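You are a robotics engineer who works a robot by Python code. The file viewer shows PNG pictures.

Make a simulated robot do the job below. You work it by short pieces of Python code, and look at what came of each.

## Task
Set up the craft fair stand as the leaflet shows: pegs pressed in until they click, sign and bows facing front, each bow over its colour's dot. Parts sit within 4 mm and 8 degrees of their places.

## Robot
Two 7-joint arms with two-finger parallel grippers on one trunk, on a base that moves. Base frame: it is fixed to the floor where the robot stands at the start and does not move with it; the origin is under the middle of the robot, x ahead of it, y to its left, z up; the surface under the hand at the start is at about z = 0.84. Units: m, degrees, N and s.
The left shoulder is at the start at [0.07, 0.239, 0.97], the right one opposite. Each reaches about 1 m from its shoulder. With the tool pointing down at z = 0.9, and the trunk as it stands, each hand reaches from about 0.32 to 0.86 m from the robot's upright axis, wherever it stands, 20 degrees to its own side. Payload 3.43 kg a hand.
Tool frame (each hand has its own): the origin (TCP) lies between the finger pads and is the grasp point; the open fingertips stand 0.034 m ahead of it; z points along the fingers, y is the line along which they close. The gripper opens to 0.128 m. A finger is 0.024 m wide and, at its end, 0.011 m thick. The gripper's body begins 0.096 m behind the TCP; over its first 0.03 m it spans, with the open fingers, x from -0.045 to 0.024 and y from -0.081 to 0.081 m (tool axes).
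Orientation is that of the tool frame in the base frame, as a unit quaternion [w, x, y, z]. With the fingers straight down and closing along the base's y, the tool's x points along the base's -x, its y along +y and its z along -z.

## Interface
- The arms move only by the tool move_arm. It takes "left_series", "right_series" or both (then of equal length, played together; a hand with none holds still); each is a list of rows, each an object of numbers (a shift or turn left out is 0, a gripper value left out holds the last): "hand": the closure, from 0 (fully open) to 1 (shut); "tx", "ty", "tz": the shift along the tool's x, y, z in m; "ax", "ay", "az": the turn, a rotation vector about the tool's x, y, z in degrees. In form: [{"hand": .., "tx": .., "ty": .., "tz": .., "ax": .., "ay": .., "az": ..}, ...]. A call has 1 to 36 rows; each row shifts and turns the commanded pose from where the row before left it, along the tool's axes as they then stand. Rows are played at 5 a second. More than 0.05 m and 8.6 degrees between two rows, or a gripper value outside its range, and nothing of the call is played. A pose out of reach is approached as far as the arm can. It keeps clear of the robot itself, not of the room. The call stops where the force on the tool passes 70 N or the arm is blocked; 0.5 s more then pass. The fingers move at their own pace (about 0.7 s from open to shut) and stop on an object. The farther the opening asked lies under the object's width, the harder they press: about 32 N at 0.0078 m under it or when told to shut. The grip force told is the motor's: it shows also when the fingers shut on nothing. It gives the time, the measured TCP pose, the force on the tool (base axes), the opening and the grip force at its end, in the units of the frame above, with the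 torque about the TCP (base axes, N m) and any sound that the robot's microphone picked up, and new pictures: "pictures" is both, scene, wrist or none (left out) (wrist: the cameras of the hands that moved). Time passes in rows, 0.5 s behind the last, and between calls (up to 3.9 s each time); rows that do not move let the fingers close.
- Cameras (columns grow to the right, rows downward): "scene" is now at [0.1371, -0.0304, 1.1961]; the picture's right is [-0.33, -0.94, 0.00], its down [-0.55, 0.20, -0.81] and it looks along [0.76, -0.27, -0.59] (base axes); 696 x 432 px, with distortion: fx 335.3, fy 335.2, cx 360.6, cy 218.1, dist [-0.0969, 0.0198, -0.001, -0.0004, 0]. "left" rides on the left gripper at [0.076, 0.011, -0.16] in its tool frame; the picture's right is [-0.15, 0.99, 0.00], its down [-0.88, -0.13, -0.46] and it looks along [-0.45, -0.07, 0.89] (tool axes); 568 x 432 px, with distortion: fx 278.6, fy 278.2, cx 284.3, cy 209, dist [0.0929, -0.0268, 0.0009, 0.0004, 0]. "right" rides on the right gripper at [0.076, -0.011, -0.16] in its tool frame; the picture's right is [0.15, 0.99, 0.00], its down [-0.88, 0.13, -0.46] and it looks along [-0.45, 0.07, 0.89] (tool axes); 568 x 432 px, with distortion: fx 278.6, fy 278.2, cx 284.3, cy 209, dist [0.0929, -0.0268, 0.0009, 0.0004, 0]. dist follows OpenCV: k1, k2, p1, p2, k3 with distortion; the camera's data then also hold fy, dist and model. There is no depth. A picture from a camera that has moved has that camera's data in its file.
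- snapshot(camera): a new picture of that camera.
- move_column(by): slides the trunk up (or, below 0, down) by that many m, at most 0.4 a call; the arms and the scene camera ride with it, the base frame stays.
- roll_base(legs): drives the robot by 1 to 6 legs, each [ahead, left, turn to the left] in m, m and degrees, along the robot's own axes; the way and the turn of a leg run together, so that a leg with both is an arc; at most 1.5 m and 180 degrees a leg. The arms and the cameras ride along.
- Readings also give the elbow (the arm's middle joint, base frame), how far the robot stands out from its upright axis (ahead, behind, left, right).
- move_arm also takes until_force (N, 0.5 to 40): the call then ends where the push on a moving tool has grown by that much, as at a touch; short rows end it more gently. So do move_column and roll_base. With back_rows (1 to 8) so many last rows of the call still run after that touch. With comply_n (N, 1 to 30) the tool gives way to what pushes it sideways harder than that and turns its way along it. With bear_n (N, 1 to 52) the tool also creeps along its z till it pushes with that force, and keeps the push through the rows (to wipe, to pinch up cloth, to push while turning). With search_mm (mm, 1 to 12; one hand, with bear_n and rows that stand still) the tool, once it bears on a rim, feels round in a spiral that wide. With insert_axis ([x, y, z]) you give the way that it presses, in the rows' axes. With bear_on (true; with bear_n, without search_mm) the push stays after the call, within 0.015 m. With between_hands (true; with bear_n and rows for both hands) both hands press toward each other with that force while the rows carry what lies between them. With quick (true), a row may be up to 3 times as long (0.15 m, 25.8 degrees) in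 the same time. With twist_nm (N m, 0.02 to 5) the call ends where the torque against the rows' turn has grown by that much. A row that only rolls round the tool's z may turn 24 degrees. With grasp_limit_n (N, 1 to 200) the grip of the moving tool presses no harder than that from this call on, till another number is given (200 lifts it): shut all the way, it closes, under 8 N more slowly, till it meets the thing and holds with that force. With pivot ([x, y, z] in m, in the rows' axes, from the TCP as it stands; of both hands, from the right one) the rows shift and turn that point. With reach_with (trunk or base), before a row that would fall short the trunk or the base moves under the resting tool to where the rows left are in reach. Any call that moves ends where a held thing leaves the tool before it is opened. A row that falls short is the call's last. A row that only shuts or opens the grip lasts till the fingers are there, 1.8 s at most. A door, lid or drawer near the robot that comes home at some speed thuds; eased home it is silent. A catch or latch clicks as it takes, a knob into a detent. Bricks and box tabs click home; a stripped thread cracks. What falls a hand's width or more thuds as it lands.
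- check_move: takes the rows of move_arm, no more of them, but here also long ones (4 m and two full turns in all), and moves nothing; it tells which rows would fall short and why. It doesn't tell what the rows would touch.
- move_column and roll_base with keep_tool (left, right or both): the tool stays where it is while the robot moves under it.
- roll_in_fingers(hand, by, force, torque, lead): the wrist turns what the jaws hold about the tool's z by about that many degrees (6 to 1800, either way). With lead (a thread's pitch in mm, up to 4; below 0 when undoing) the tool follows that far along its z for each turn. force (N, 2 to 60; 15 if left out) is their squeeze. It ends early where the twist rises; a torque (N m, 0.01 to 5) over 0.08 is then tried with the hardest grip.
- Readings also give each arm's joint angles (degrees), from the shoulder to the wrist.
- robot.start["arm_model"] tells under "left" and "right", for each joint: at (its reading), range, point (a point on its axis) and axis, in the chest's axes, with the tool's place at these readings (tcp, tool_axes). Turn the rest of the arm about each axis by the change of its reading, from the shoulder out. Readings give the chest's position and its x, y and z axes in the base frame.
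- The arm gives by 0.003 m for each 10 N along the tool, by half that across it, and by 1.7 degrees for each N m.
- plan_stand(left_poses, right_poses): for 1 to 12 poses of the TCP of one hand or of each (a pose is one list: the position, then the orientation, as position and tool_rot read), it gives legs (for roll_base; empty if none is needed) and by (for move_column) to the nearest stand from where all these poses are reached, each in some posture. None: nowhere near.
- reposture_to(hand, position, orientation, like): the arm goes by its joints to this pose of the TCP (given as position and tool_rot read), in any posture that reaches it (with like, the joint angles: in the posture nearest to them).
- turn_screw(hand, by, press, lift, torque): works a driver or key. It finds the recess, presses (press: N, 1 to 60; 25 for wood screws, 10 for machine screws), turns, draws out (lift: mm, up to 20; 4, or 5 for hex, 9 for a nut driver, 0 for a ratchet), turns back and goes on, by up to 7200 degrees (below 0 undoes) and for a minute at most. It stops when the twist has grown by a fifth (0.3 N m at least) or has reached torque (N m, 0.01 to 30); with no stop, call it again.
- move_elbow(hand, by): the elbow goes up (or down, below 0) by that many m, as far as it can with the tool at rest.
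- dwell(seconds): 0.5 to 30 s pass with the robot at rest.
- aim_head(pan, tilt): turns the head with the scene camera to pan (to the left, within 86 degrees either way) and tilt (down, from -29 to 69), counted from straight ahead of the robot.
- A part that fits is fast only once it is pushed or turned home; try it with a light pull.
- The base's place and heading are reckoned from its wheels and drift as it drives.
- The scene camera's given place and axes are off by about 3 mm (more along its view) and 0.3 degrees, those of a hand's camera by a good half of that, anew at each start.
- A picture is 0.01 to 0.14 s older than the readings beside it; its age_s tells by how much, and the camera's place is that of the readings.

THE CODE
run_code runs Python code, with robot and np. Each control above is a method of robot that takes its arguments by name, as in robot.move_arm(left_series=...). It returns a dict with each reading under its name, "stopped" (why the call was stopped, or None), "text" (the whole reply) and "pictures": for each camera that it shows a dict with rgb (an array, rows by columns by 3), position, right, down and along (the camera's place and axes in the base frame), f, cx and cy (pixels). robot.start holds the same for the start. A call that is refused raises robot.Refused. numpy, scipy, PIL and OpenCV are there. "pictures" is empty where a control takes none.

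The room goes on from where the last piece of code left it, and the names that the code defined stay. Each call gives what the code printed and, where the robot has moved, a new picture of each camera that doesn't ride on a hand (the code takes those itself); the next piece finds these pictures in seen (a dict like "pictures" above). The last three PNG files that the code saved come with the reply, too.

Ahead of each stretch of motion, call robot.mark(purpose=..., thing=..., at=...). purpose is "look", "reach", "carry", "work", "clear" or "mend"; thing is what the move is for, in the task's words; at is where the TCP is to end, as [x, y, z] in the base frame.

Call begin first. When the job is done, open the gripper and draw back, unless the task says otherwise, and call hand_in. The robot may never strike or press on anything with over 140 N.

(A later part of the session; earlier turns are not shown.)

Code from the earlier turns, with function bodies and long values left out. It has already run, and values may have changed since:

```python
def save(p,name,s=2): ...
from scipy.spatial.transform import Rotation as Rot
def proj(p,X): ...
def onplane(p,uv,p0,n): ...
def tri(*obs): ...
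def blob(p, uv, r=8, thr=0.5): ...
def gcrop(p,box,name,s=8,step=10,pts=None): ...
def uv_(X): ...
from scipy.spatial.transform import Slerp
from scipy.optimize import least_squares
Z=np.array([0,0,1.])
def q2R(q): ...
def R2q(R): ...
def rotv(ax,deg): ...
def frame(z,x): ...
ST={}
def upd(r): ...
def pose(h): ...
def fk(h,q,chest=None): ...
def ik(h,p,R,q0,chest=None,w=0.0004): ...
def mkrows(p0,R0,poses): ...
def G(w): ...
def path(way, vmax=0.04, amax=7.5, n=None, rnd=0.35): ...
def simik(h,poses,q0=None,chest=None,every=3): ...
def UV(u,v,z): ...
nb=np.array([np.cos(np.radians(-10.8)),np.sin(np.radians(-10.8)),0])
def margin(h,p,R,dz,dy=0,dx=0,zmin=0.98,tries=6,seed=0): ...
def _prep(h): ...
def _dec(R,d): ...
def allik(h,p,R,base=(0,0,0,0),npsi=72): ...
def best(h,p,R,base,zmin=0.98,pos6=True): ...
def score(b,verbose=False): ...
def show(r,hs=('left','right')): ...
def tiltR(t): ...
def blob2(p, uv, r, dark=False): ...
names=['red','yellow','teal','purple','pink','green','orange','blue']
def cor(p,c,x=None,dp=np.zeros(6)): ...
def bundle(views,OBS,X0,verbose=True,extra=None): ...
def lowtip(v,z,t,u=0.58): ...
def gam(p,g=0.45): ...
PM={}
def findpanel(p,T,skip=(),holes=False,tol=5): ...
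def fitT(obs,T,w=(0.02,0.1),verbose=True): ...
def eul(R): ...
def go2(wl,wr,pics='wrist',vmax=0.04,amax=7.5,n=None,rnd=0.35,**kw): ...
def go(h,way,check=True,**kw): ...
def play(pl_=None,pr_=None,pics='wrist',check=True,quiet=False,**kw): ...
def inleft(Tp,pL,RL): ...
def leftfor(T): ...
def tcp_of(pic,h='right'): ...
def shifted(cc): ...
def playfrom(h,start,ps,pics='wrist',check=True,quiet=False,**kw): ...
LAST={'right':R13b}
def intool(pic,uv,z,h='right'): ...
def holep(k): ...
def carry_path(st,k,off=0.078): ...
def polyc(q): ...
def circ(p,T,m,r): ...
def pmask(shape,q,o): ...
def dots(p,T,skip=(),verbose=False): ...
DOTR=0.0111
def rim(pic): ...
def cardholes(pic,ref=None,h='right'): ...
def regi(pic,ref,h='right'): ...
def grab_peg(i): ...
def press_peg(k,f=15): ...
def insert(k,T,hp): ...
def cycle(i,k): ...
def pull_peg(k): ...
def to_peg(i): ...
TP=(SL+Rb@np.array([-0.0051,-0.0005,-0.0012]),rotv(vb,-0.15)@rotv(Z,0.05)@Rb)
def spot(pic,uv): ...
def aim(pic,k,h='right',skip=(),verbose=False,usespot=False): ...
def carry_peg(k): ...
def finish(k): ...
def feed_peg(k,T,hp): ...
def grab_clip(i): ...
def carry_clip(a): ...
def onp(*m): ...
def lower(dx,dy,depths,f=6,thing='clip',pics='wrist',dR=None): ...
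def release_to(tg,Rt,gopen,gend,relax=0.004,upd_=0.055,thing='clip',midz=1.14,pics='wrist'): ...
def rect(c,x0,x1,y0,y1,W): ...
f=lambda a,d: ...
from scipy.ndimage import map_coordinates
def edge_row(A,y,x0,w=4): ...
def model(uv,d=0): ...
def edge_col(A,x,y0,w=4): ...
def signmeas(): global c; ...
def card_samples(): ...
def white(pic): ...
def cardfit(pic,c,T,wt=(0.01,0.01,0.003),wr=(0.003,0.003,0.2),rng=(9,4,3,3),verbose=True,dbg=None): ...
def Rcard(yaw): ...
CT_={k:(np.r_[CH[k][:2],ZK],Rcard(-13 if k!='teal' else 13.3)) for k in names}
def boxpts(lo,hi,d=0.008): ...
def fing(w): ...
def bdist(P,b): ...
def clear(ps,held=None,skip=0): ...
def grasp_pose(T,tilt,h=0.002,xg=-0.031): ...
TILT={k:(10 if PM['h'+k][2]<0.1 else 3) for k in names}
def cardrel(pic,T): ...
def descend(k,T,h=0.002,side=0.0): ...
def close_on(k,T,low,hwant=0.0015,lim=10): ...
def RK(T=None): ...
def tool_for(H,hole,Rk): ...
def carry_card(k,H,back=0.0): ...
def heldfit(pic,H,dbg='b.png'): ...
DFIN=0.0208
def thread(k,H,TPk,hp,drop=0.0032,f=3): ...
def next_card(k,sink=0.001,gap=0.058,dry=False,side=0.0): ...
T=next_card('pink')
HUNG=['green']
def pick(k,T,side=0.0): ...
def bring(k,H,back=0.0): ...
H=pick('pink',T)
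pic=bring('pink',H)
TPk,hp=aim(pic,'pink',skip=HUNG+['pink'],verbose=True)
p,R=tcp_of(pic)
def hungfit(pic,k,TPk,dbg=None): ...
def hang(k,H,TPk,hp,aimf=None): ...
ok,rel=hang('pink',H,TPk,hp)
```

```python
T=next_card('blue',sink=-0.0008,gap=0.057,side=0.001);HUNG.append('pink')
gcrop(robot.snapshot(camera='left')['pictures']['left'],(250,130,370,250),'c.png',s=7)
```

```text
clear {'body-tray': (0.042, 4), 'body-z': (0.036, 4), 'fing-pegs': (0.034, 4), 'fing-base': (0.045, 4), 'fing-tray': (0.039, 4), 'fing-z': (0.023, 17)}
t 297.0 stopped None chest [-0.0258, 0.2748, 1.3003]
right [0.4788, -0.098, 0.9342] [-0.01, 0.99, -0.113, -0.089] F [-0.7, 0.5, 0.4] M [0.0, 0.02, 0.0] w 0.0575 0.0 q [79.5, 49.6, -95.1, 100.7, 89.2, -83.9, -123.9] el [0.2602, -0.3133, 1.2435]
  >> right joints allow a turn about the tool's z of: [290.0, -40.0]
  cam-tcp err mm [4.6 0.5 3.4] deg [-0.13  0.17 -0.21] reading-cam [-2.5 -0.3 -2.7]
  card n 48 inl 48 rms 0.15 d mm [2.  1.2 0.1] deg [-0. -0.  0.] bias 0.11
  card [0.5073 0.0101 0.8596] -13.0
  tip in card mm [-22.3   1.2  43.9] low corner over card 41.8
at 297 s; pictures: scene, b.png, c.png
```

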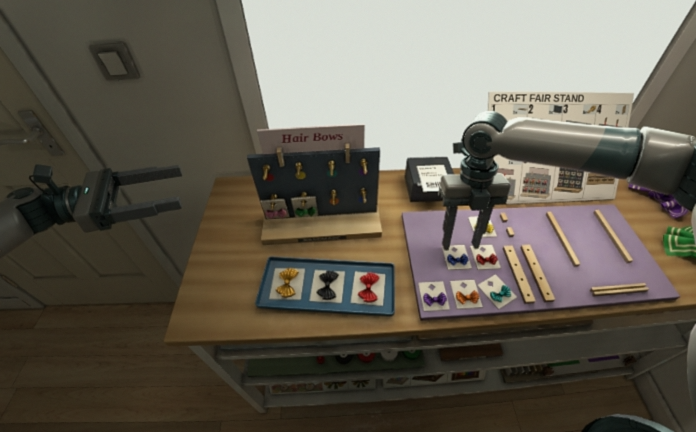

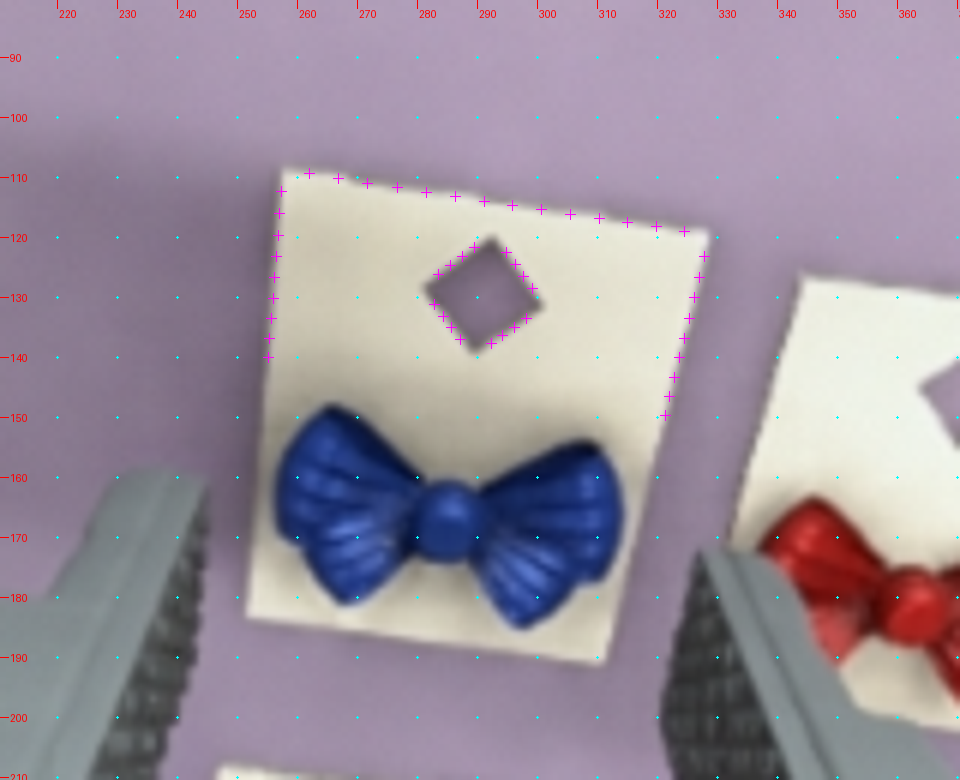

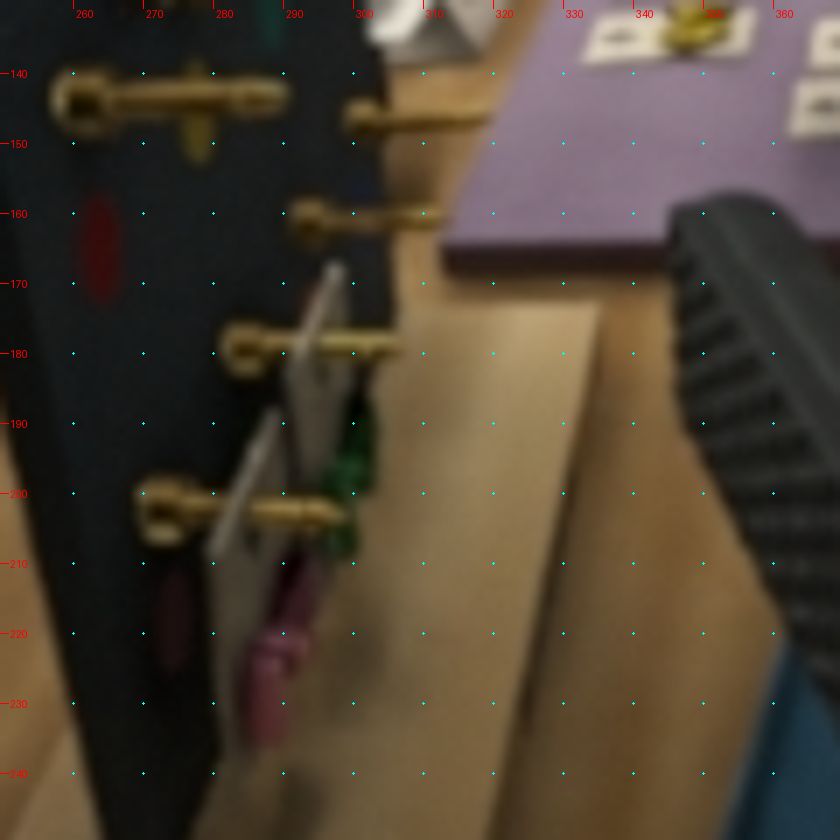

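```python
H=pick('blue',T,side=0.0003)
pic=bring('blue',H)
TPk,hp=aim(pic,'blue',skip=HUNG+['blue'],verbose=True)
p,R=tcp_of(pic);print('hole rel peg',np.round(TPk[1].T@(p+R@H[0]-hp)*1000,1))
for k in HUNG: hungfit(pic,k,TPk)
```

```text
t 299.1 stopped None chest [-0.0259, 0.2748, 1.3003]
right [0.4698, -0.097, 0.8958] [-0.01, 0.99, -0.113, -0.088] F [0.3, 0.7, 0.4] M [0.01, -0.02, -0.01] w 0.0575 0.1 q [75.7, 49.6, -96.0, 100.3, 86.0, -80.6, -123.8] el [0.252, -0.3163, 1.2223]
  >> right joints allow a turn about the tool's z of: [290.0, -40.0]
  cam-tcp err mm [-2.4 -1.6 -0.8] deg [-0.05  0.1  -0.15] reading-cam [-0.4  1.2 -0.2]
  card n 48 inl 48 rms 0.16 d mm [-0.8 -0.3 -0.3] deg [ 0.  -0.   0.2] bias 0.11
  tip in card mm [-32.2  -1.4   3.3] low corner over card 1.2
t 300.1 stopped None chest [-0.0261, 0.275, 1.3003]
right [0.4699, -0.0969, 0.8957] [-0.01, 0.99, -0.113, -0.088] F [0.5, 0.9, 2.0] M [0.02, -0.04, -0.01] w 0.0485 8.3 q [75.6, 49.6, -95.9, 100.2, 86.0, -80.6, -123.9] el [0.252, -0.3163, 1.2223]
  >> right joints allow a turn about the tool's z of: [290.0, -40.0]
  cam-tcp err mm [ 0.1  0.1 -0. ] deg [ 0.05 -0.03  0.  ] reading-cam [-0.4  1.2 -0.3]
  card n 48 inl 48 rms 0.15 d mm [ 0.  -1.1 -0.1] deg [-0.  -1.2 -0.1] bias 0.15
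  tip in card mm [-32.   -0.2   4. ] low corner over card 1.2
  held [32.2 -0.4 31.7]
  clear {'fing-z': (0.024, 1), 'card-z': (0.013, 14), 'card-tray': (0.021, 13), 'card-pegs': (0.011, 14), 'fing-tray': (0.033, 13), 'fing-pegs': (0.016, 14), 'body-z': (0.017, 14), 'card-base': (0.014, 14), 'body-tray': (0.023, 14), 'fing-base': (0.027, 14), 'fing-panel': (0.058, 14), 'card-panel': (0.053, 14)}
t 303.6 stopped None chest [-0.0264, 0.2761, 1.3025]
right [0.5702, 0.0957, 0.9175] [0.057, 0.769, -0.073, 0.632] F [0.2, -0.2, -0.4] M [-0.01, 0.01, 0.01] w 0.0485 8.7 q [60.4, 25.4, -112.8, 112.0, -26.1, -97.4, -68.4] el [0.3239, -0.1721, 1.096]
  >> right joints allow a turn about the tool's z of: [320.0, -130.0]
  cam-tcp err mm [-3.8  3.5 -1.4] deg [0.19 0.05 0.07] reading-cam [ 0.4 -2.3  0.9]
  card n 39 inl 38 rms 0.14 d mm [-0.2 -0.1 -1.2] deg [-1.5  4.   0.5] bias 0.55
orange [208.55 127.36] [-0.98 -0.37] 0.984
  n 1 panel [-0.0052  0.0003 -0.001 ] [-10.75  -0.15  -0.01] hole in tool mm [45.65  1.65 90.42]
hole rel peg [-60.2   2.   -1.6]
  hung green [-23.   -2.2  -3.7] deg(roll,pitch,yaw) [-1.4 -0.1 -0.4]
  hung pink [-19.8  -0.4  -5. ] deg(roll,pitch,yaw) [-0.4 -4.7  1.2]
at 304 s; pictures: scene, a.png, b.png
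```

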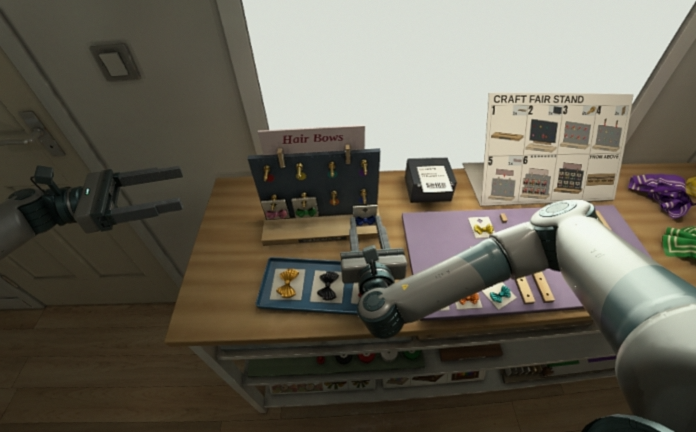

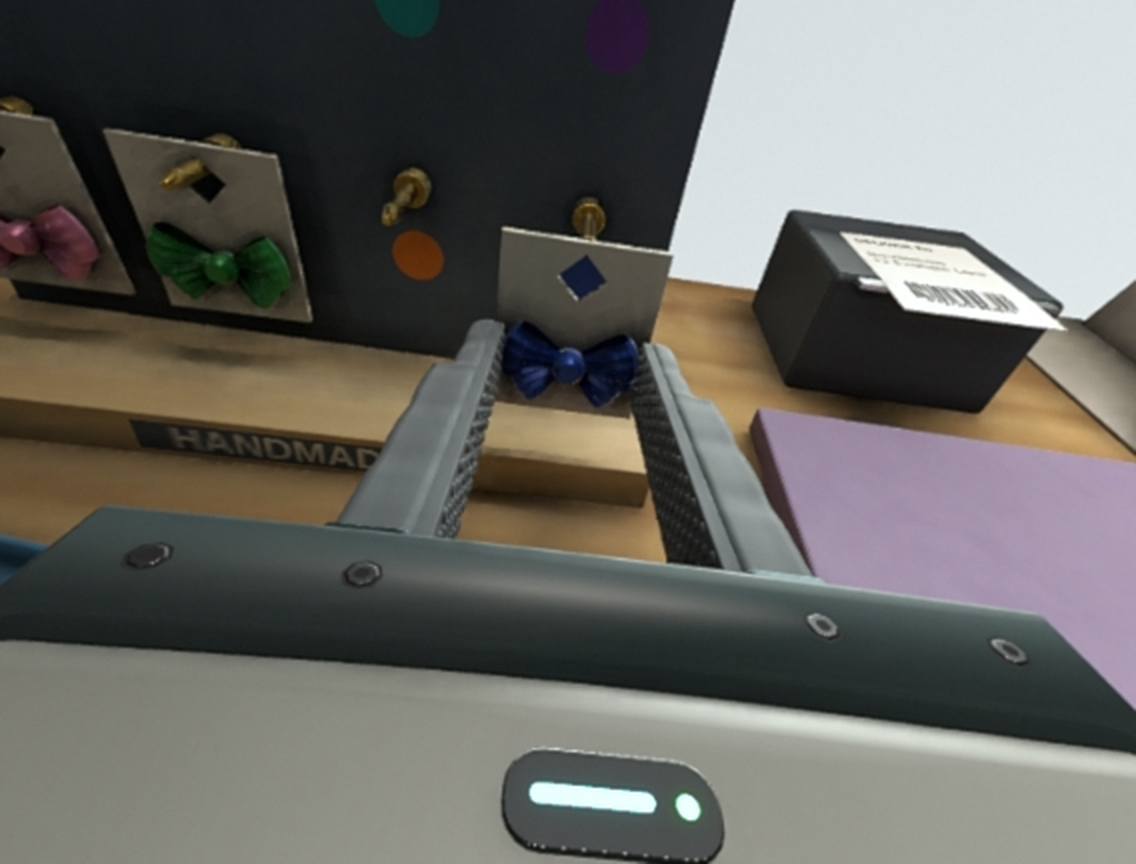

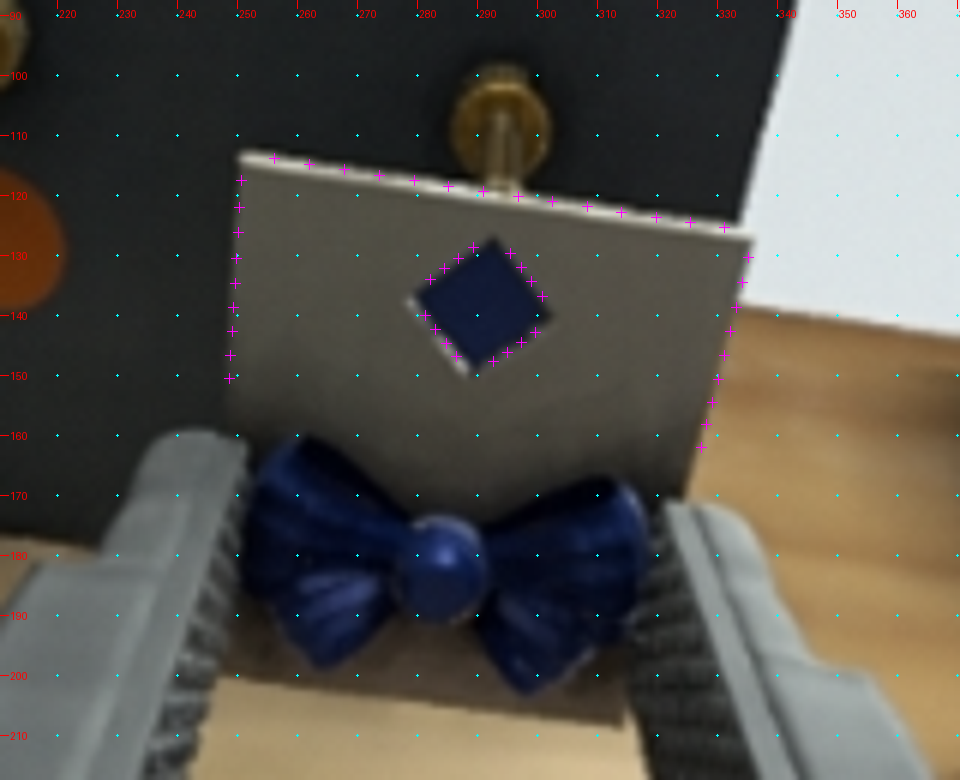

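```python
thread.__defaults__=(0.0026,3)
ok,rel=hang('blue',H,TPk,hp);print(ok)
gcrop(robot.snapshot(camera='left')['pictures']['left'],(250,120,370,240),'c.png',s=7)
```

```text
hole rel peg [-60.2   2.   -1.6]
t 306.1 stopped None chest [-0.0251, 0.2767, 1.3017]
right [0.6101, 0.0871, 0.9167] [0.056, 0.769, -0.073, 0.633] F [0.1, -0.3, 0.1] M [-0.01, 0.03, -0.01] w 0.0485 7.9 q [62.6, 25.4, -112.0, 106.9, -23.6, -91.6, -67.0] el [0.3309, -0.1761, 1.1076]
  >> right joints allow a turn about the tool's z of: [320.0, -130.0]
  cam-tcp err mm [ 0.  -2.2  0.6] deg [0.11 0.   0.13] reading-cam [1.8 0.6 0.5]
  card n 44 inl 42 rms 0.2 d mm [ 0.2 -0.  -0.2] deg [-0.   4.6 -0. ] bias 0.33
  n 1 panel [-0.0048 -0.001  -0.001 ] [-10.75  -0.15   0.  ] hole in tool mm [38.16 -1.15 51.63]
  hole rel peg [-20.7  -0.8  -1.9] shift in grip [0.3 0.  0.2]
True
at 306 s; pictures: scene, a.png, c.png
```

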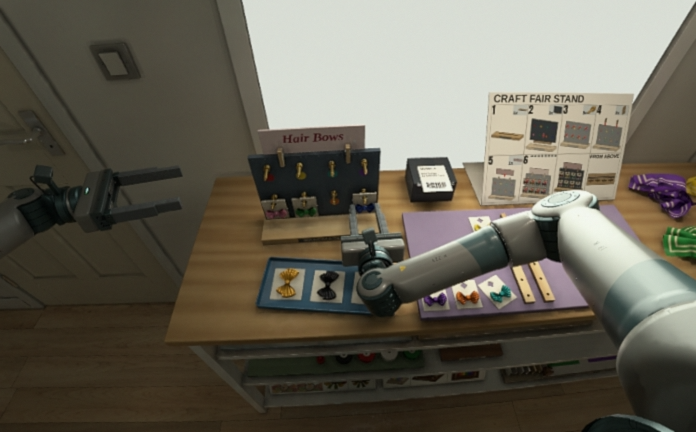

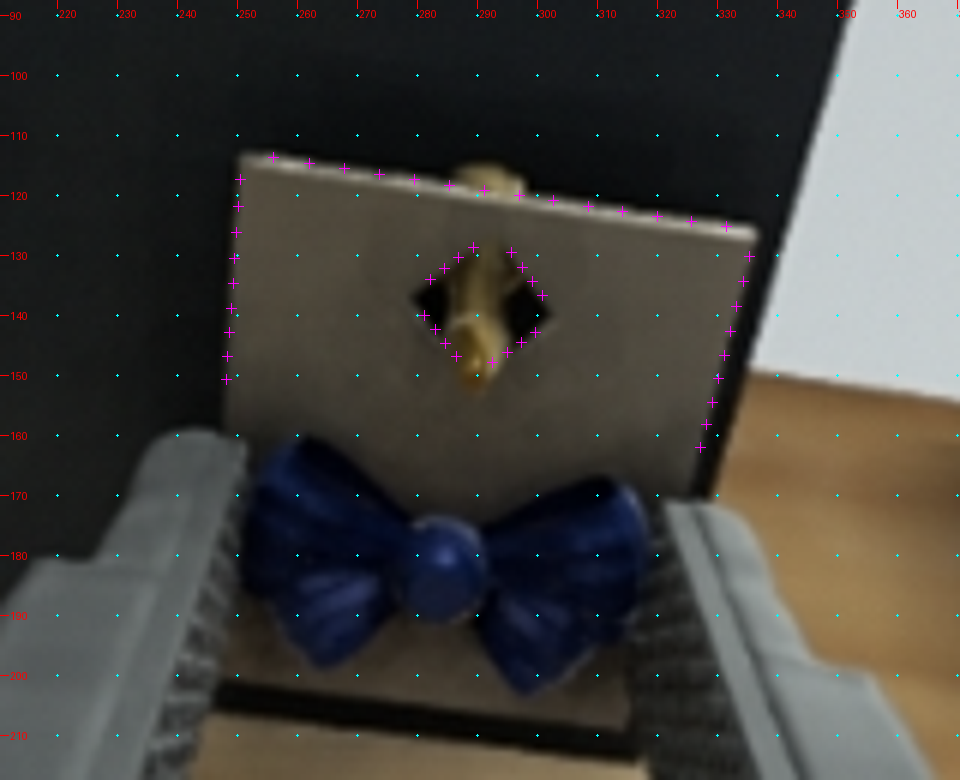

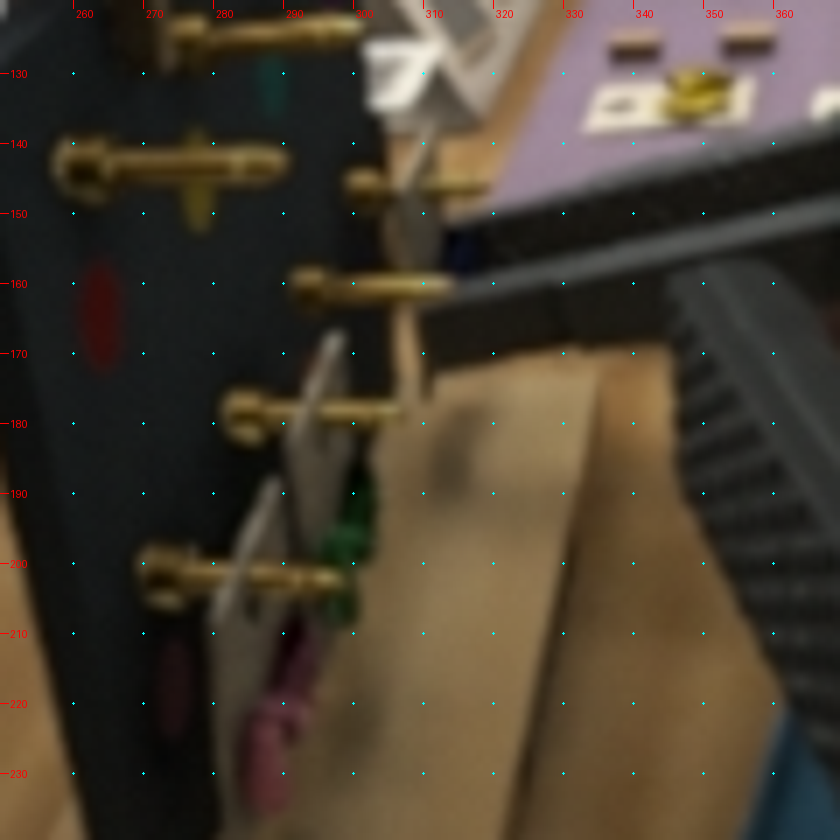

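```python
T=next_card('orange',sink=0.001,gap=0.057);HUNG.append('blue')
gcrop(robot.snapshot(camera='left')['pictures']['left'],(250,120,370,240),'c.png',s=7)
```

```text
clear {'body-tray': (0.047, 4), 'body-z': (0.04, 4), 'fing-pegs': (0.039, 4), 'fing-base': (0.049, 4), 'fing-tray': (0.04, 4), 'fing-z': (0.023, 17)}
t 310.3 stopped None chest [-0.0245, 0.2757, 1.303]
right [0.3852, -0.0766, 0.9337] [-0.008, 0.99, -0.113, -0.087] F [0.3, -0.2, -0.3] M [-0.05, -0.02, 0.0] w 0.0576 0.0 q [77.5, 56.3, -96.6, 119.2, 84.6, -82.5, -111.6] el [0.2139, -0.3432, 1.2438]
  >> right joints allow a turn about the tool's z of: [280.0, -60.0]
  cam-tcp err mm [ 3.7 -1.3  1.2] deg [-0.44  0.08 -0.03] reading-cam [ 0.2 -0.3 -1. ]
  card n 48 inl 48 rms 0.13 d mm [ 0.4  0.9 -0.3] deg [-0.   0.   0.1] bias 0.06
  card [0.4075 0.0121 0.8592] -12.9
  tip in card mm [-21.1  -1.5  42. ] low corner over card 39.9
at 310 s; pictures: scene, b.png, c.png
```

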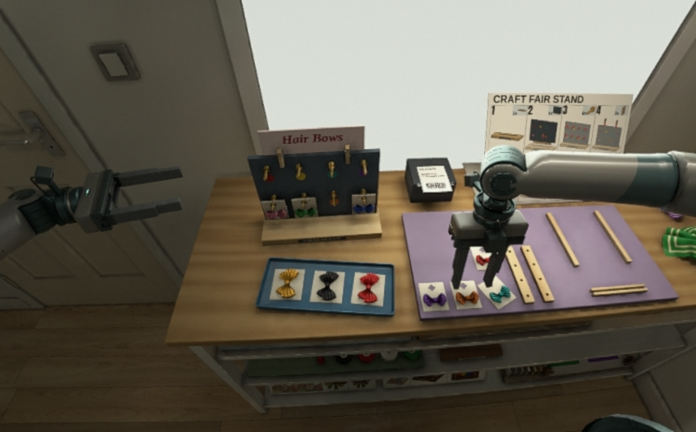

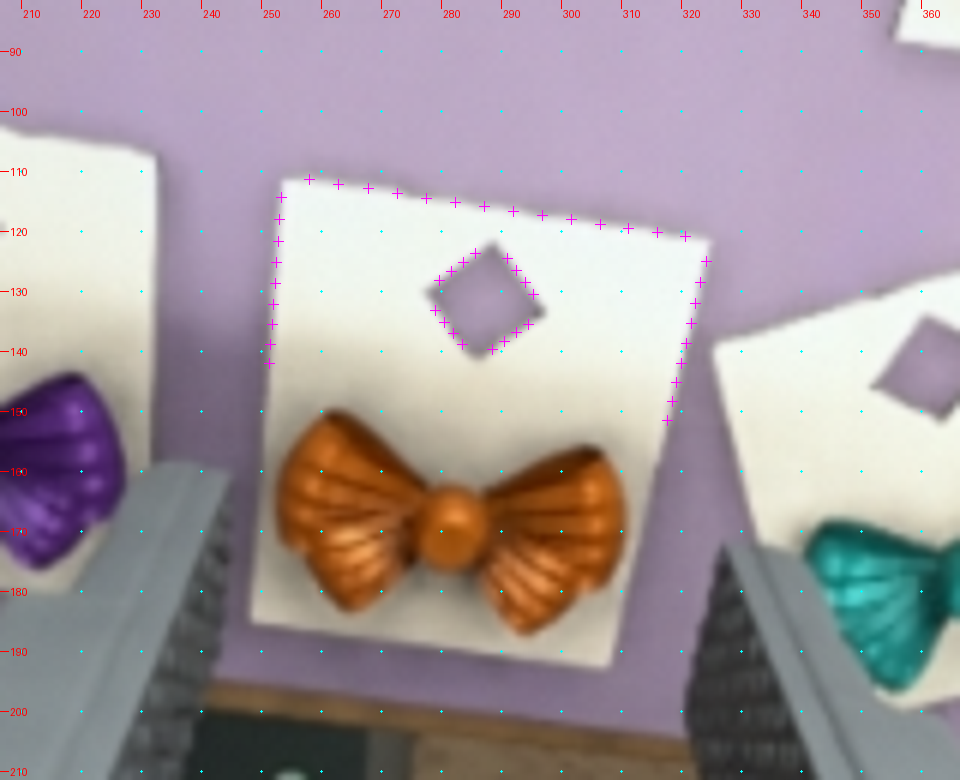

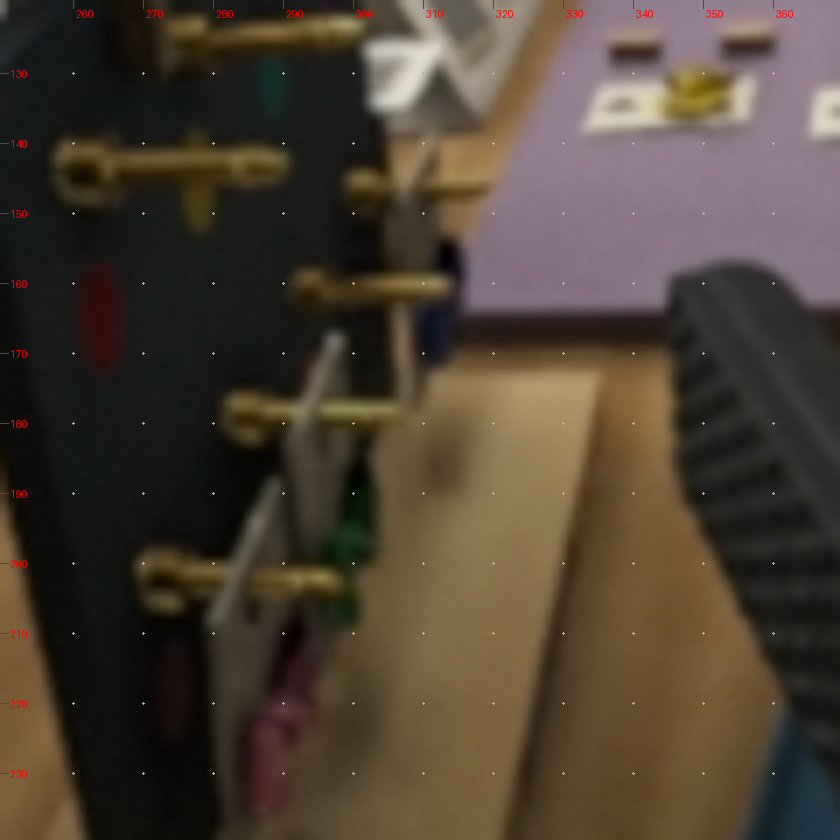

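```python
def close_on(k,T,low,hwant=0.0015,lim=10):
    p,R=tcp_of(LAST['right']);dz=float(np.clip(low-hwant,-0.004,0.004));p1=p-dz*Z
    if abs(dz)<0.0009: p1=p;ps=[]
    else: ps=[(p1,R,None)]
    robot.mark(purpose='reach',thing=k+' bow',at=p1.tolist())
    ps+=[(p1,R,1.0)]
    r=playfrom('right',(p,R),ps,grasp_limit_n=lim)
    pic=LAST['right'];T=cardfit(pic,cor(pic,'right'),T,wr=(0.008,0.008,0.2),dbg='c.png');cardrel(pic,T)
    p,R=tcp_of(pic);H=(R.T@(T[0]-p),R.T@T[1]);print('  held',np.round(H[0]*1000,1));return T,H
H=pick('orange',T)
pic=bring('orange',H)
TPk,hp=aim(pic,'orange',skip=HUNG+['orange'],verbose=True)
p,R=tcp_of(pic);print('hole rel peg',np.round(TPk[1].T@(p+R@H[0]-hp)*1000,1))
for k in HUNG: hungfit(pic,k,TPk)
```

```text
t 312.4 stopped None chest [-0.0247, 0.2757, 1.303]
right [0.3758, -0.0733, 0.8954] [-0.011, 0.99, -0.113, -0.087] F [-0.5, -0.4, -0.1] M [0.0, 0.01, 0.01] w 0.0576 0.0 q [73.3, 55.9, -97.8, 118.5, 80.5, -79.1, -111.3] el [0.2112, -0.3378, 1.224]
  >> right joints allow a turn about the tool's z of: [280.0, -60.0]
  cam-tcp err mm [-0.5  0.6  0.5] deg [ 0.11  0.07 -0.27] reading-cam [ 0.6 -1.  -1.6]
  card n 48 inl 48 rms 0.16 d mm [0.  0.3 1.2] deg [ 0.   0.  -0.2] bias 0.05
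  tip in card mm [-31.7   0.2   3.1] low corner over card 1.1
t 313.4 stopped None chest [-0.0247, 0.2756, 1.303]
right [0.375, -0.0727, 0.896] [-0.008, 0.99, -0.111, -0.084] F [0.1, 0.3, 0.1] M [-0.01, 0.01, 0.0] w 0.0485 7.9 q [73.4, 55.9, -97.8, 118.8, 80.1, -79.2, -111.2] el [0.2112, -0.3378, 1.224]
  >> right joints allow a turn about the tool's z of: [280.0, -60.0]
  cam-tcp err mm [0.2 0.9 0.3] deg [-0.21 -0.34  0.19] reading-cam [-0.4 -1.4 -1.3]
  card n 48 inl 48 rms 0.16 d mm [0.5 1.5 0.2] deg [0.1 0.1 0.4] bias 0.09
  tip in card mm [-31.9  -0.2   3. ] low corner over card 1.1
  held [32.  -0.4 31.7]
  clear {'fing-z': (0.023, 1), 'card-z': (0.013, 15), 'card-tray': (0.021, 14), 'fing-tray': (0.033, 15), 'body-tray': (0.019, 15), 'body-z': (0.013, 15), 'card-pegs': (0.011, 15), 'card-base': (0.014, 15), 'fing-pegs': (0.015, 15), 'fing-base': (0.027, 15), 'fing-panel': (0.057, 15), 'card-panel': (0.053, 15)}
t 317.1 stopped None chest [-0.024, 0.276, 1.3027]
right [0.587, 0.1657, 0.9154] [0.055, 0.76, -0.073, 0.643] F [-1.0, 0.8, 0.5] M [0.0, 0.01, -0.01] w 0.0485 8.2 q [63.7, 14.1, -117.4, 105.2, -20.7, -102.2, -64.0] el [0.362, -0.0986, 1.1043]
  >> right joints allow a turn about the tool's z of: [300.0, -140.0]
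  cam-tcp err mm [-2.1  0.8 -1.2] deg [0.38 0.06 0.11] reading-cam [ 1.2 -0.2 -0.4]
  card n 48 inl 48 rms 0.14 d mm [-0.1 -0.  -1.1] deg [0.1 0.6 0.1] bias 0.48
Traceback (most recent call last):
  File "code109", line 13, in <module>
    TPk,hp=aim(pic,'orange',skip=HUNG+['orange'],verbose=True)
           ~~~^^^^^^^^^^^^^^^^^^^^^^^^^^^^^^^^^^^^^^^^^^^^^^^^
  File "code63", line 9, in aim
    c=cor(pic,h);o=dots(c,TP,skip,verbose);T=fitT(o,TP,w=(0.003,0.005),verbose=False)
                                             ~~~~^^^^^^^^^^^^^^^^^^^^^^^^^^^^^^^^^^^^
  File "code37", line 22, in fitT
    s=least_squares(f,np.zeros(6),loss='soft_l1',x_scale=0.001)
  File "code37", line 21, in f
    return np.r_[np.concatenate([(proj(p,t+R@(PM[k] if isinstance(k,str) else k))[0]-c)/0.4 for p,k,c in obs]),x[:3]/w[0],x[3:]/w[1]]
                 ~~~~~~~~~~~~~~^^^^^^^^^^^^^^^^^^^^^^^^^^^^^^^^^^^^^^^^^^^^^^^^^^^^^^^^^^^^^^^^^^^^^^^^^^^^^^^
ValueError: need at least one array to concatenate
at 317 s; pictures: scene, c.png, a.png, b.png
```

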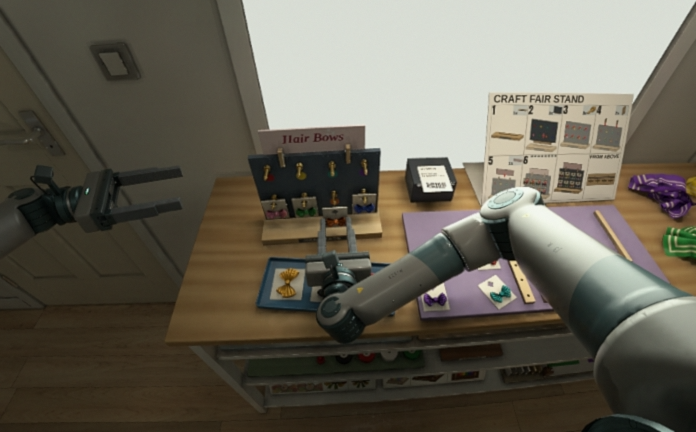

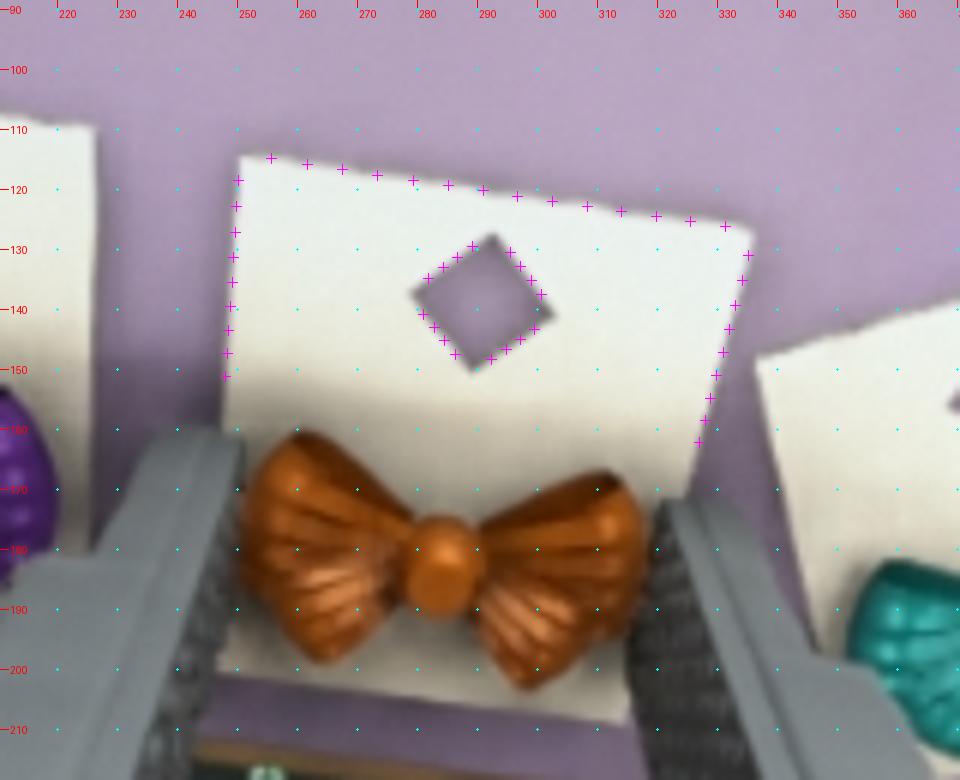

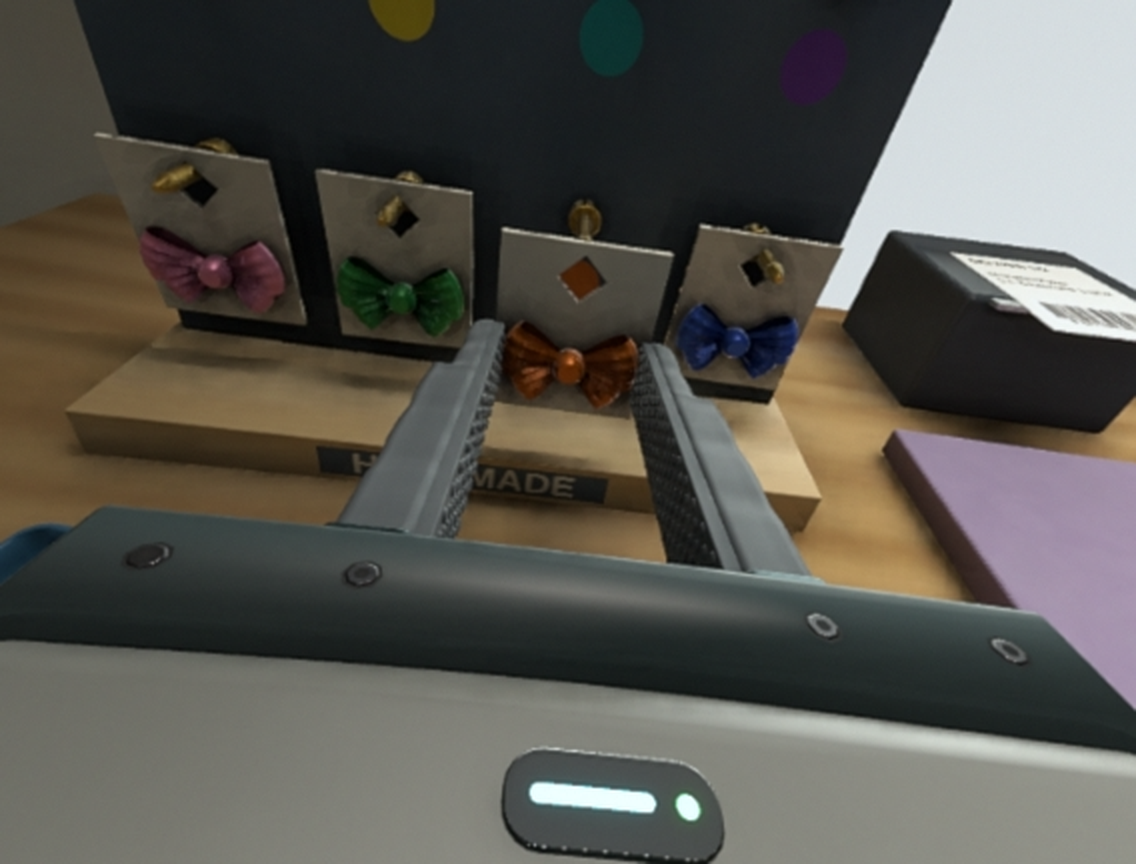

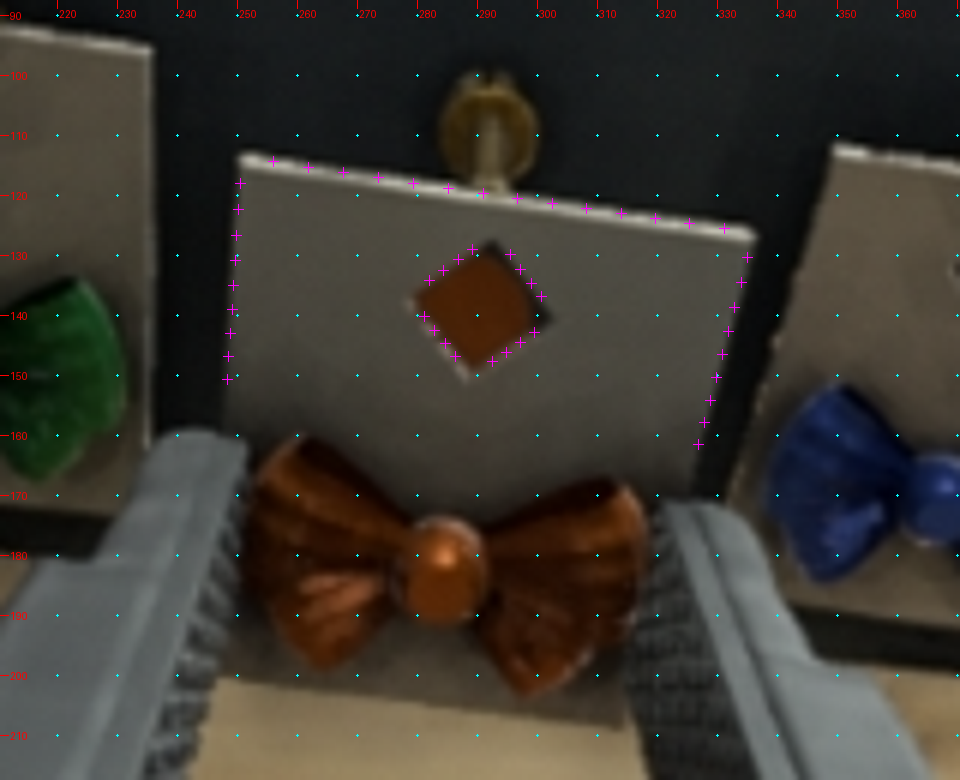

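```python
def aim2(pic,k,dbg=None,verbose=True):
    c=cor(pic,'right');A=pic['rgb'].astype(float);P=[];N=[];K=[]
    for kk in names:
        if kk in HUNG or kk==k: continue
        for a in np.arange(0,360,15):
            n=np.array([0,np.cos(np.radians(a)),np.sin(np.radians(a))]);P.append(PM['d'+kk]+DOTR*n);N.append(n);K.append(0)
    for s in(1,-1):
        for h in np.arange(0.098,0.197,0.005): P.append((0,s*0.1437,h));N.append((0,s,0));K.append(1)
    P=np.array(P);N=np.array(N,float);K=np.array(K);x=np.zeros(7)
    def Tof(x): return TP[0]+x[:3],Rot.from_rotvec(x[3:6]).as_matrix()@TP[1]
    for rg in(4,3,2,2):
        t,R=Tof(x);W=t+P@R.T;q=proj(c,W);front=((W-c['position'])@c['along'])>0.6*np.linalg.norm(W-c['position'],axis=1)
        tg=proj(c,t+(P+0.0005*np.cross(N,[1,0,0]))@R.T)-q;tg/=np.linalg.norm(tg,axis=1)[:,None]
        n=proj(c,t+(P+0.0005*N)@R.T)-q;n-=tg*(n*tg).sum(1)[:,None];n/=np.linalg.norm(n,axis=1)[:,None]
        obs=[];idx=[]
        for i in np.where(front)[0]:
            s=np.arange(-rg-2,rg+2.01,0.25);pts=q[i]+s[:,None]*n[i]
            if pts.min()<1 or pts[:,0].max()>566 or pts[:,1].max()>250: continue
            if 245<q[i,0]<340 and q[i,1]>105: continue
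            v=np.array([np.mean([map_coordinates(A[...,ch],(pts+e*tg[i]).T[::-1],order=1) for e in(-0.7,0,0.7)],0) for ch in range(3)])
            g=np.linalg.norm(np.gradient(v,s,axis=1),axis=0);g2=g.copy();g2[:7]=0;g2[-7:]=0;j=g2.argmax()
            if g[j]<6: continue
            lo,hi=max(j-6,0),min(j+7,len(s));w=np.clip(g[lo:hi]-0.3*g[j],0,None)
            obs.append(q[i]+n[i]*(s[lo:hi]@w/w.sum()));idx.append(i)
        obs=np.array(obs);idx=np.array(idx)
        def f(x):
            t,R=Tof(x);return np.r_[(((proj(c,t+P[idx]@R.T)-obs)*n[idx]).sum(1)+x[6]*(K[idx]==0))/0.5,x[:3]/0.002,x[3:6]/0.003,x[6]/0.3]
        x=least_squares(f,x,loss='cauchy',x_scale=[.001,.001,.001,.01,.01,.01,.1]).x
    e=f(x)[:-7]*0.5;T=Tof(x);hp=T[0]+T[1]@PM['h'+k]
    if verbose: print('  panel n',len(e),'dots',(K[idx]==0).sum(),'inl',(abs(e)<0.6).sum(),'rms',np.sqrt(np.mean(e[abs(e)<0.6]**2)).round(2),'d',np.round(TP[1].T@x[:3]*1000,1),np.round(np.degrees(x[3:6]),2))
    if dbg:
        pts=[hp+T[1]@np.array([-0.007,0.0065*np.cos(a),0.0065*np.sin(a)]) for a in np.arange(0,6.28,0.785)]+[hp+T[1]@np.array([-0.042,0,0])]
        gcrop(pic,(230,75,360,190),dbg,s=8,pts=proj(c,pts))
    return T,hp
pic=LAST['right'];TPk,hp=aim2(pic,'orange','a.png')
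p,R=tcp_of(pic);print('hole rel peg',np.round(TPk[1].T@(p+R@H[0]-hp)*1000,1))
for k in HUNG: hungfit(pic,k,TPk)
```

```text
panel n 72 dots 53 inl 59 rms 0.23 d [1.  0.  1.1] [-0.02  0.11 -0.26]
hole rel peg [-59.1  -0.   -2.4]
  hung green [-23.4  -1.1  -3.2] deg(roll,pitch,yaw) [-1.7 -0.2 -1.8]
  hung pink [-25.1  -2.7  -3.5] deg(roll,pitch,yaw) [-0.7 -4.4 -0.9]
  hung blue [-20.3   0.7  -4.2] deg(roll,pitch,yaw) [1.8 3.2 2.5]
at 317 s; pictures: a.png
```

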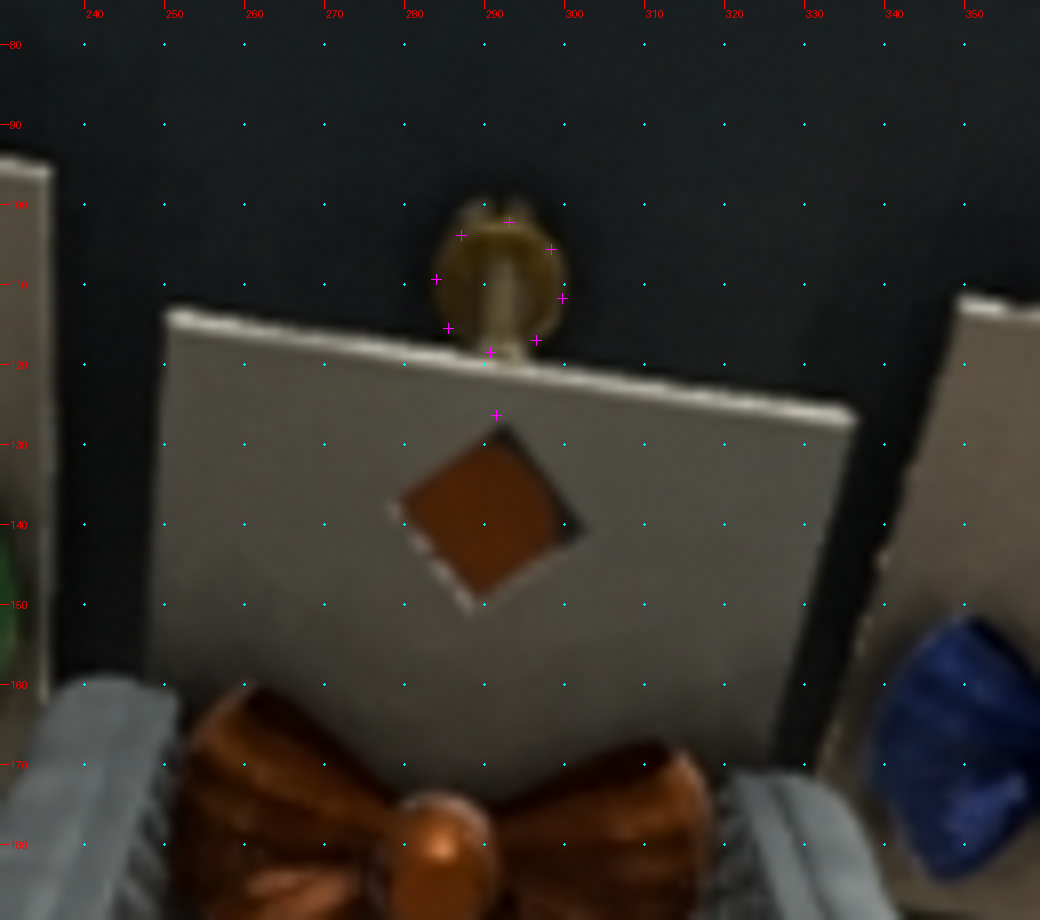

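```python
ok,rel=hang('orange',H,TPk,hp,aim2);print(ok)
gcrop(robot.snapshot(camera='left')['pictures']['left'],(250,120,370,240),'c.png',s=7)
```

```text
hole rel peg [-59.1  -0.   -2.4]
t 319.2 stopped None chest [-0.0239, 0.276, 1.3023]
right [0.6253, 0.1597, 0.9162] [0.063, 0.761, -0.074, 0.642] F [-0.3, -0.3, 0.6] M [0.05, 0.02, -0.03] w 0.0485 7.7 q [65.5, 13.8, -116.4, 100.1, -18.3, -97.0, -63.5] el [0.3728, -0.0923, 1.1108]
  >> right joints allow a turn about the tool's z of: [300.0, -140.0]
  cam-tcp err mm [-1.5  0.9  0.3] deg [-0.17  0.24  0.14] reading-cam [3.4 0.1 0.3]
  card n 46 inl 42 rms 0.18 d mm [ 0.3 -0.1  0.1] deg [ 1.5  2.9 -0.4] bias 0.27
  panel n 72 dots 56 inl 64 rms 0.25 d [ 0.2 -0.2  0.5] [-0.06  0.14 -0.59]
  hole rel peg [-21.4   0.8  -1.9] shift in grip [ 0.3  0.1 -0.1]
True
at 319 s; pictures: scene, a.png, c.png
```

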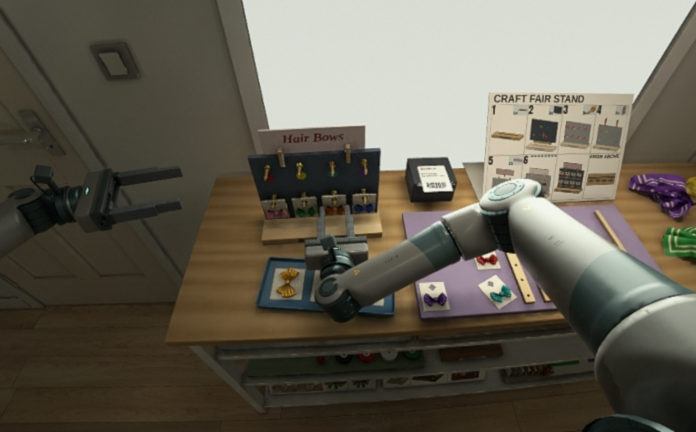

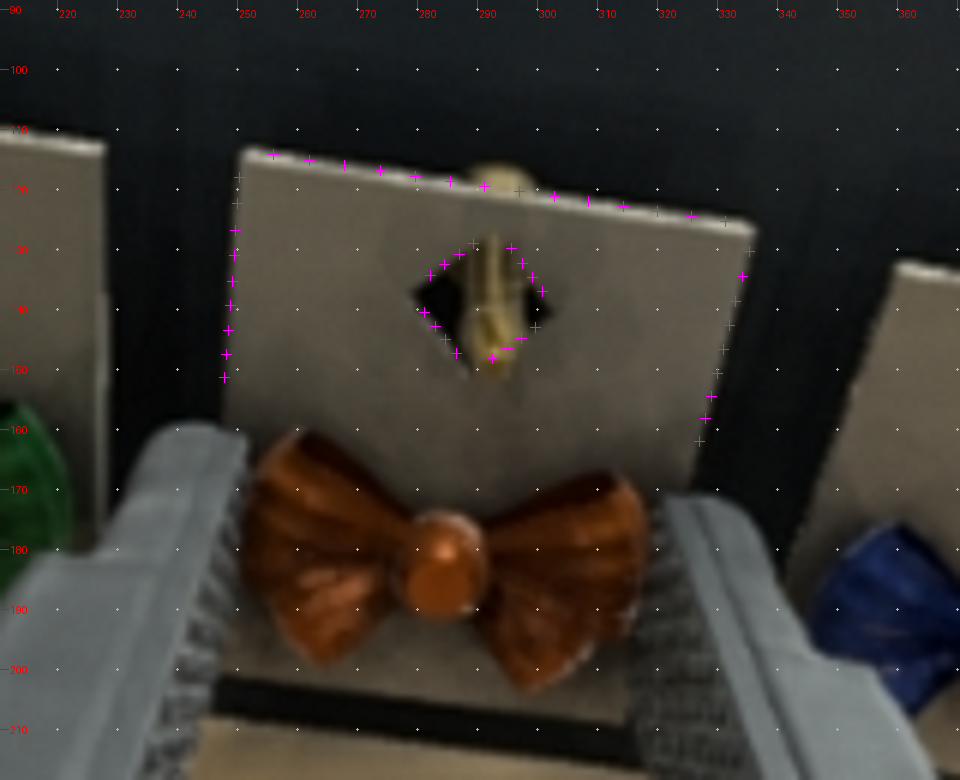

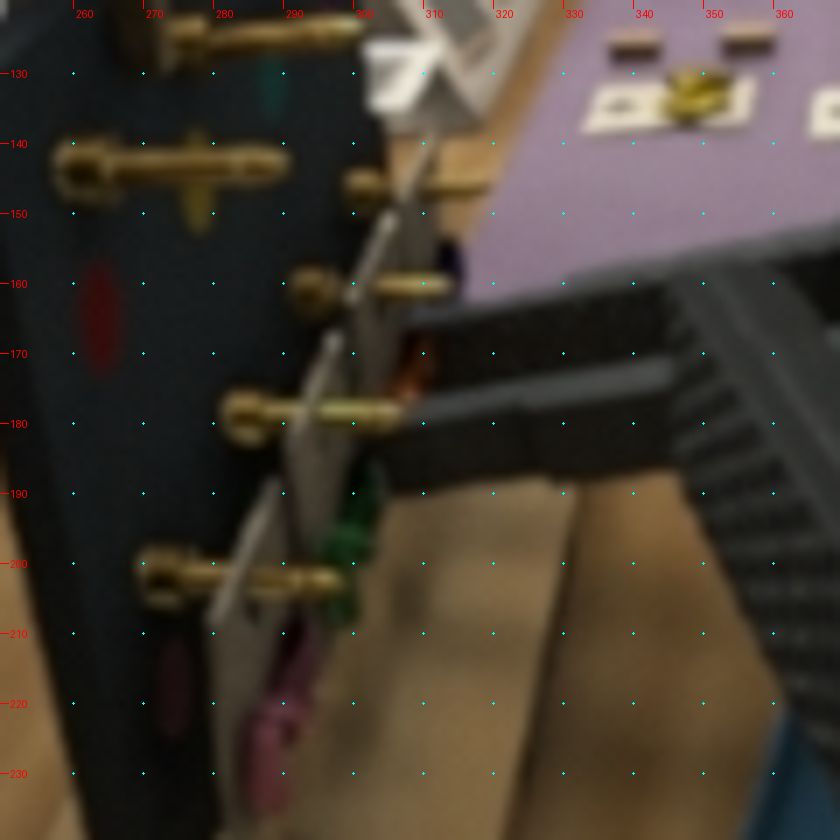

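```python
T=next_card('red',sink=0.0008,gap=0.058);HUNG.append('orange')
gcrop(robot.snapshot(camera='left')['pictures']['left'],(250,120,370,240),'c.png',s=7)
save(LAST['right'],'a.png')
```

```text
clear {'body-tray': (0.045, 4), 'body-z': (0.039, 4), 'fing-pegs': (0.036, 4), 'fing-base': (0.048, 4), 'fing-tray': (0.041, 4), 'fing-z': (0.023, 16)}
t 323.4 stopped None chest [-0.0246, 0.2758, 1.3049]
right [0.4506, -0.1655, 0.9316] [-0.004, 0.993, -0.113, -0.025] F [0.1, 0.3, 0.0] M [-0.01, -0.03, 0.0] w 0.0578 0.0 q [86.1, 59.6, -106.4, 107.2, 84.4, -73.3, -126.5] el [0.1972, -0.3539, 1.2803]
  >> right joints allow a turn about the tool's z of: [300.0, -40.0]
  cam-tcp err mm [ 1.2 -2.  -1. ] deg [ 0.1  -0.12  0.01] reading-cam [ 0.   0.3 -0.5]
  card n 48 inl 48 rms 0.12 d mm [ 0.2  0.3 -0.5] deg [0.  0.  0.2] bias -0.0
  card [ 0.502  -0.0599  0.859 ] -12.8
  tip in card mm [-27.6  -1.8  39.1] low corner over card 38.5
at 323 s; pictures: scene, b.png, c.png, a.png
```

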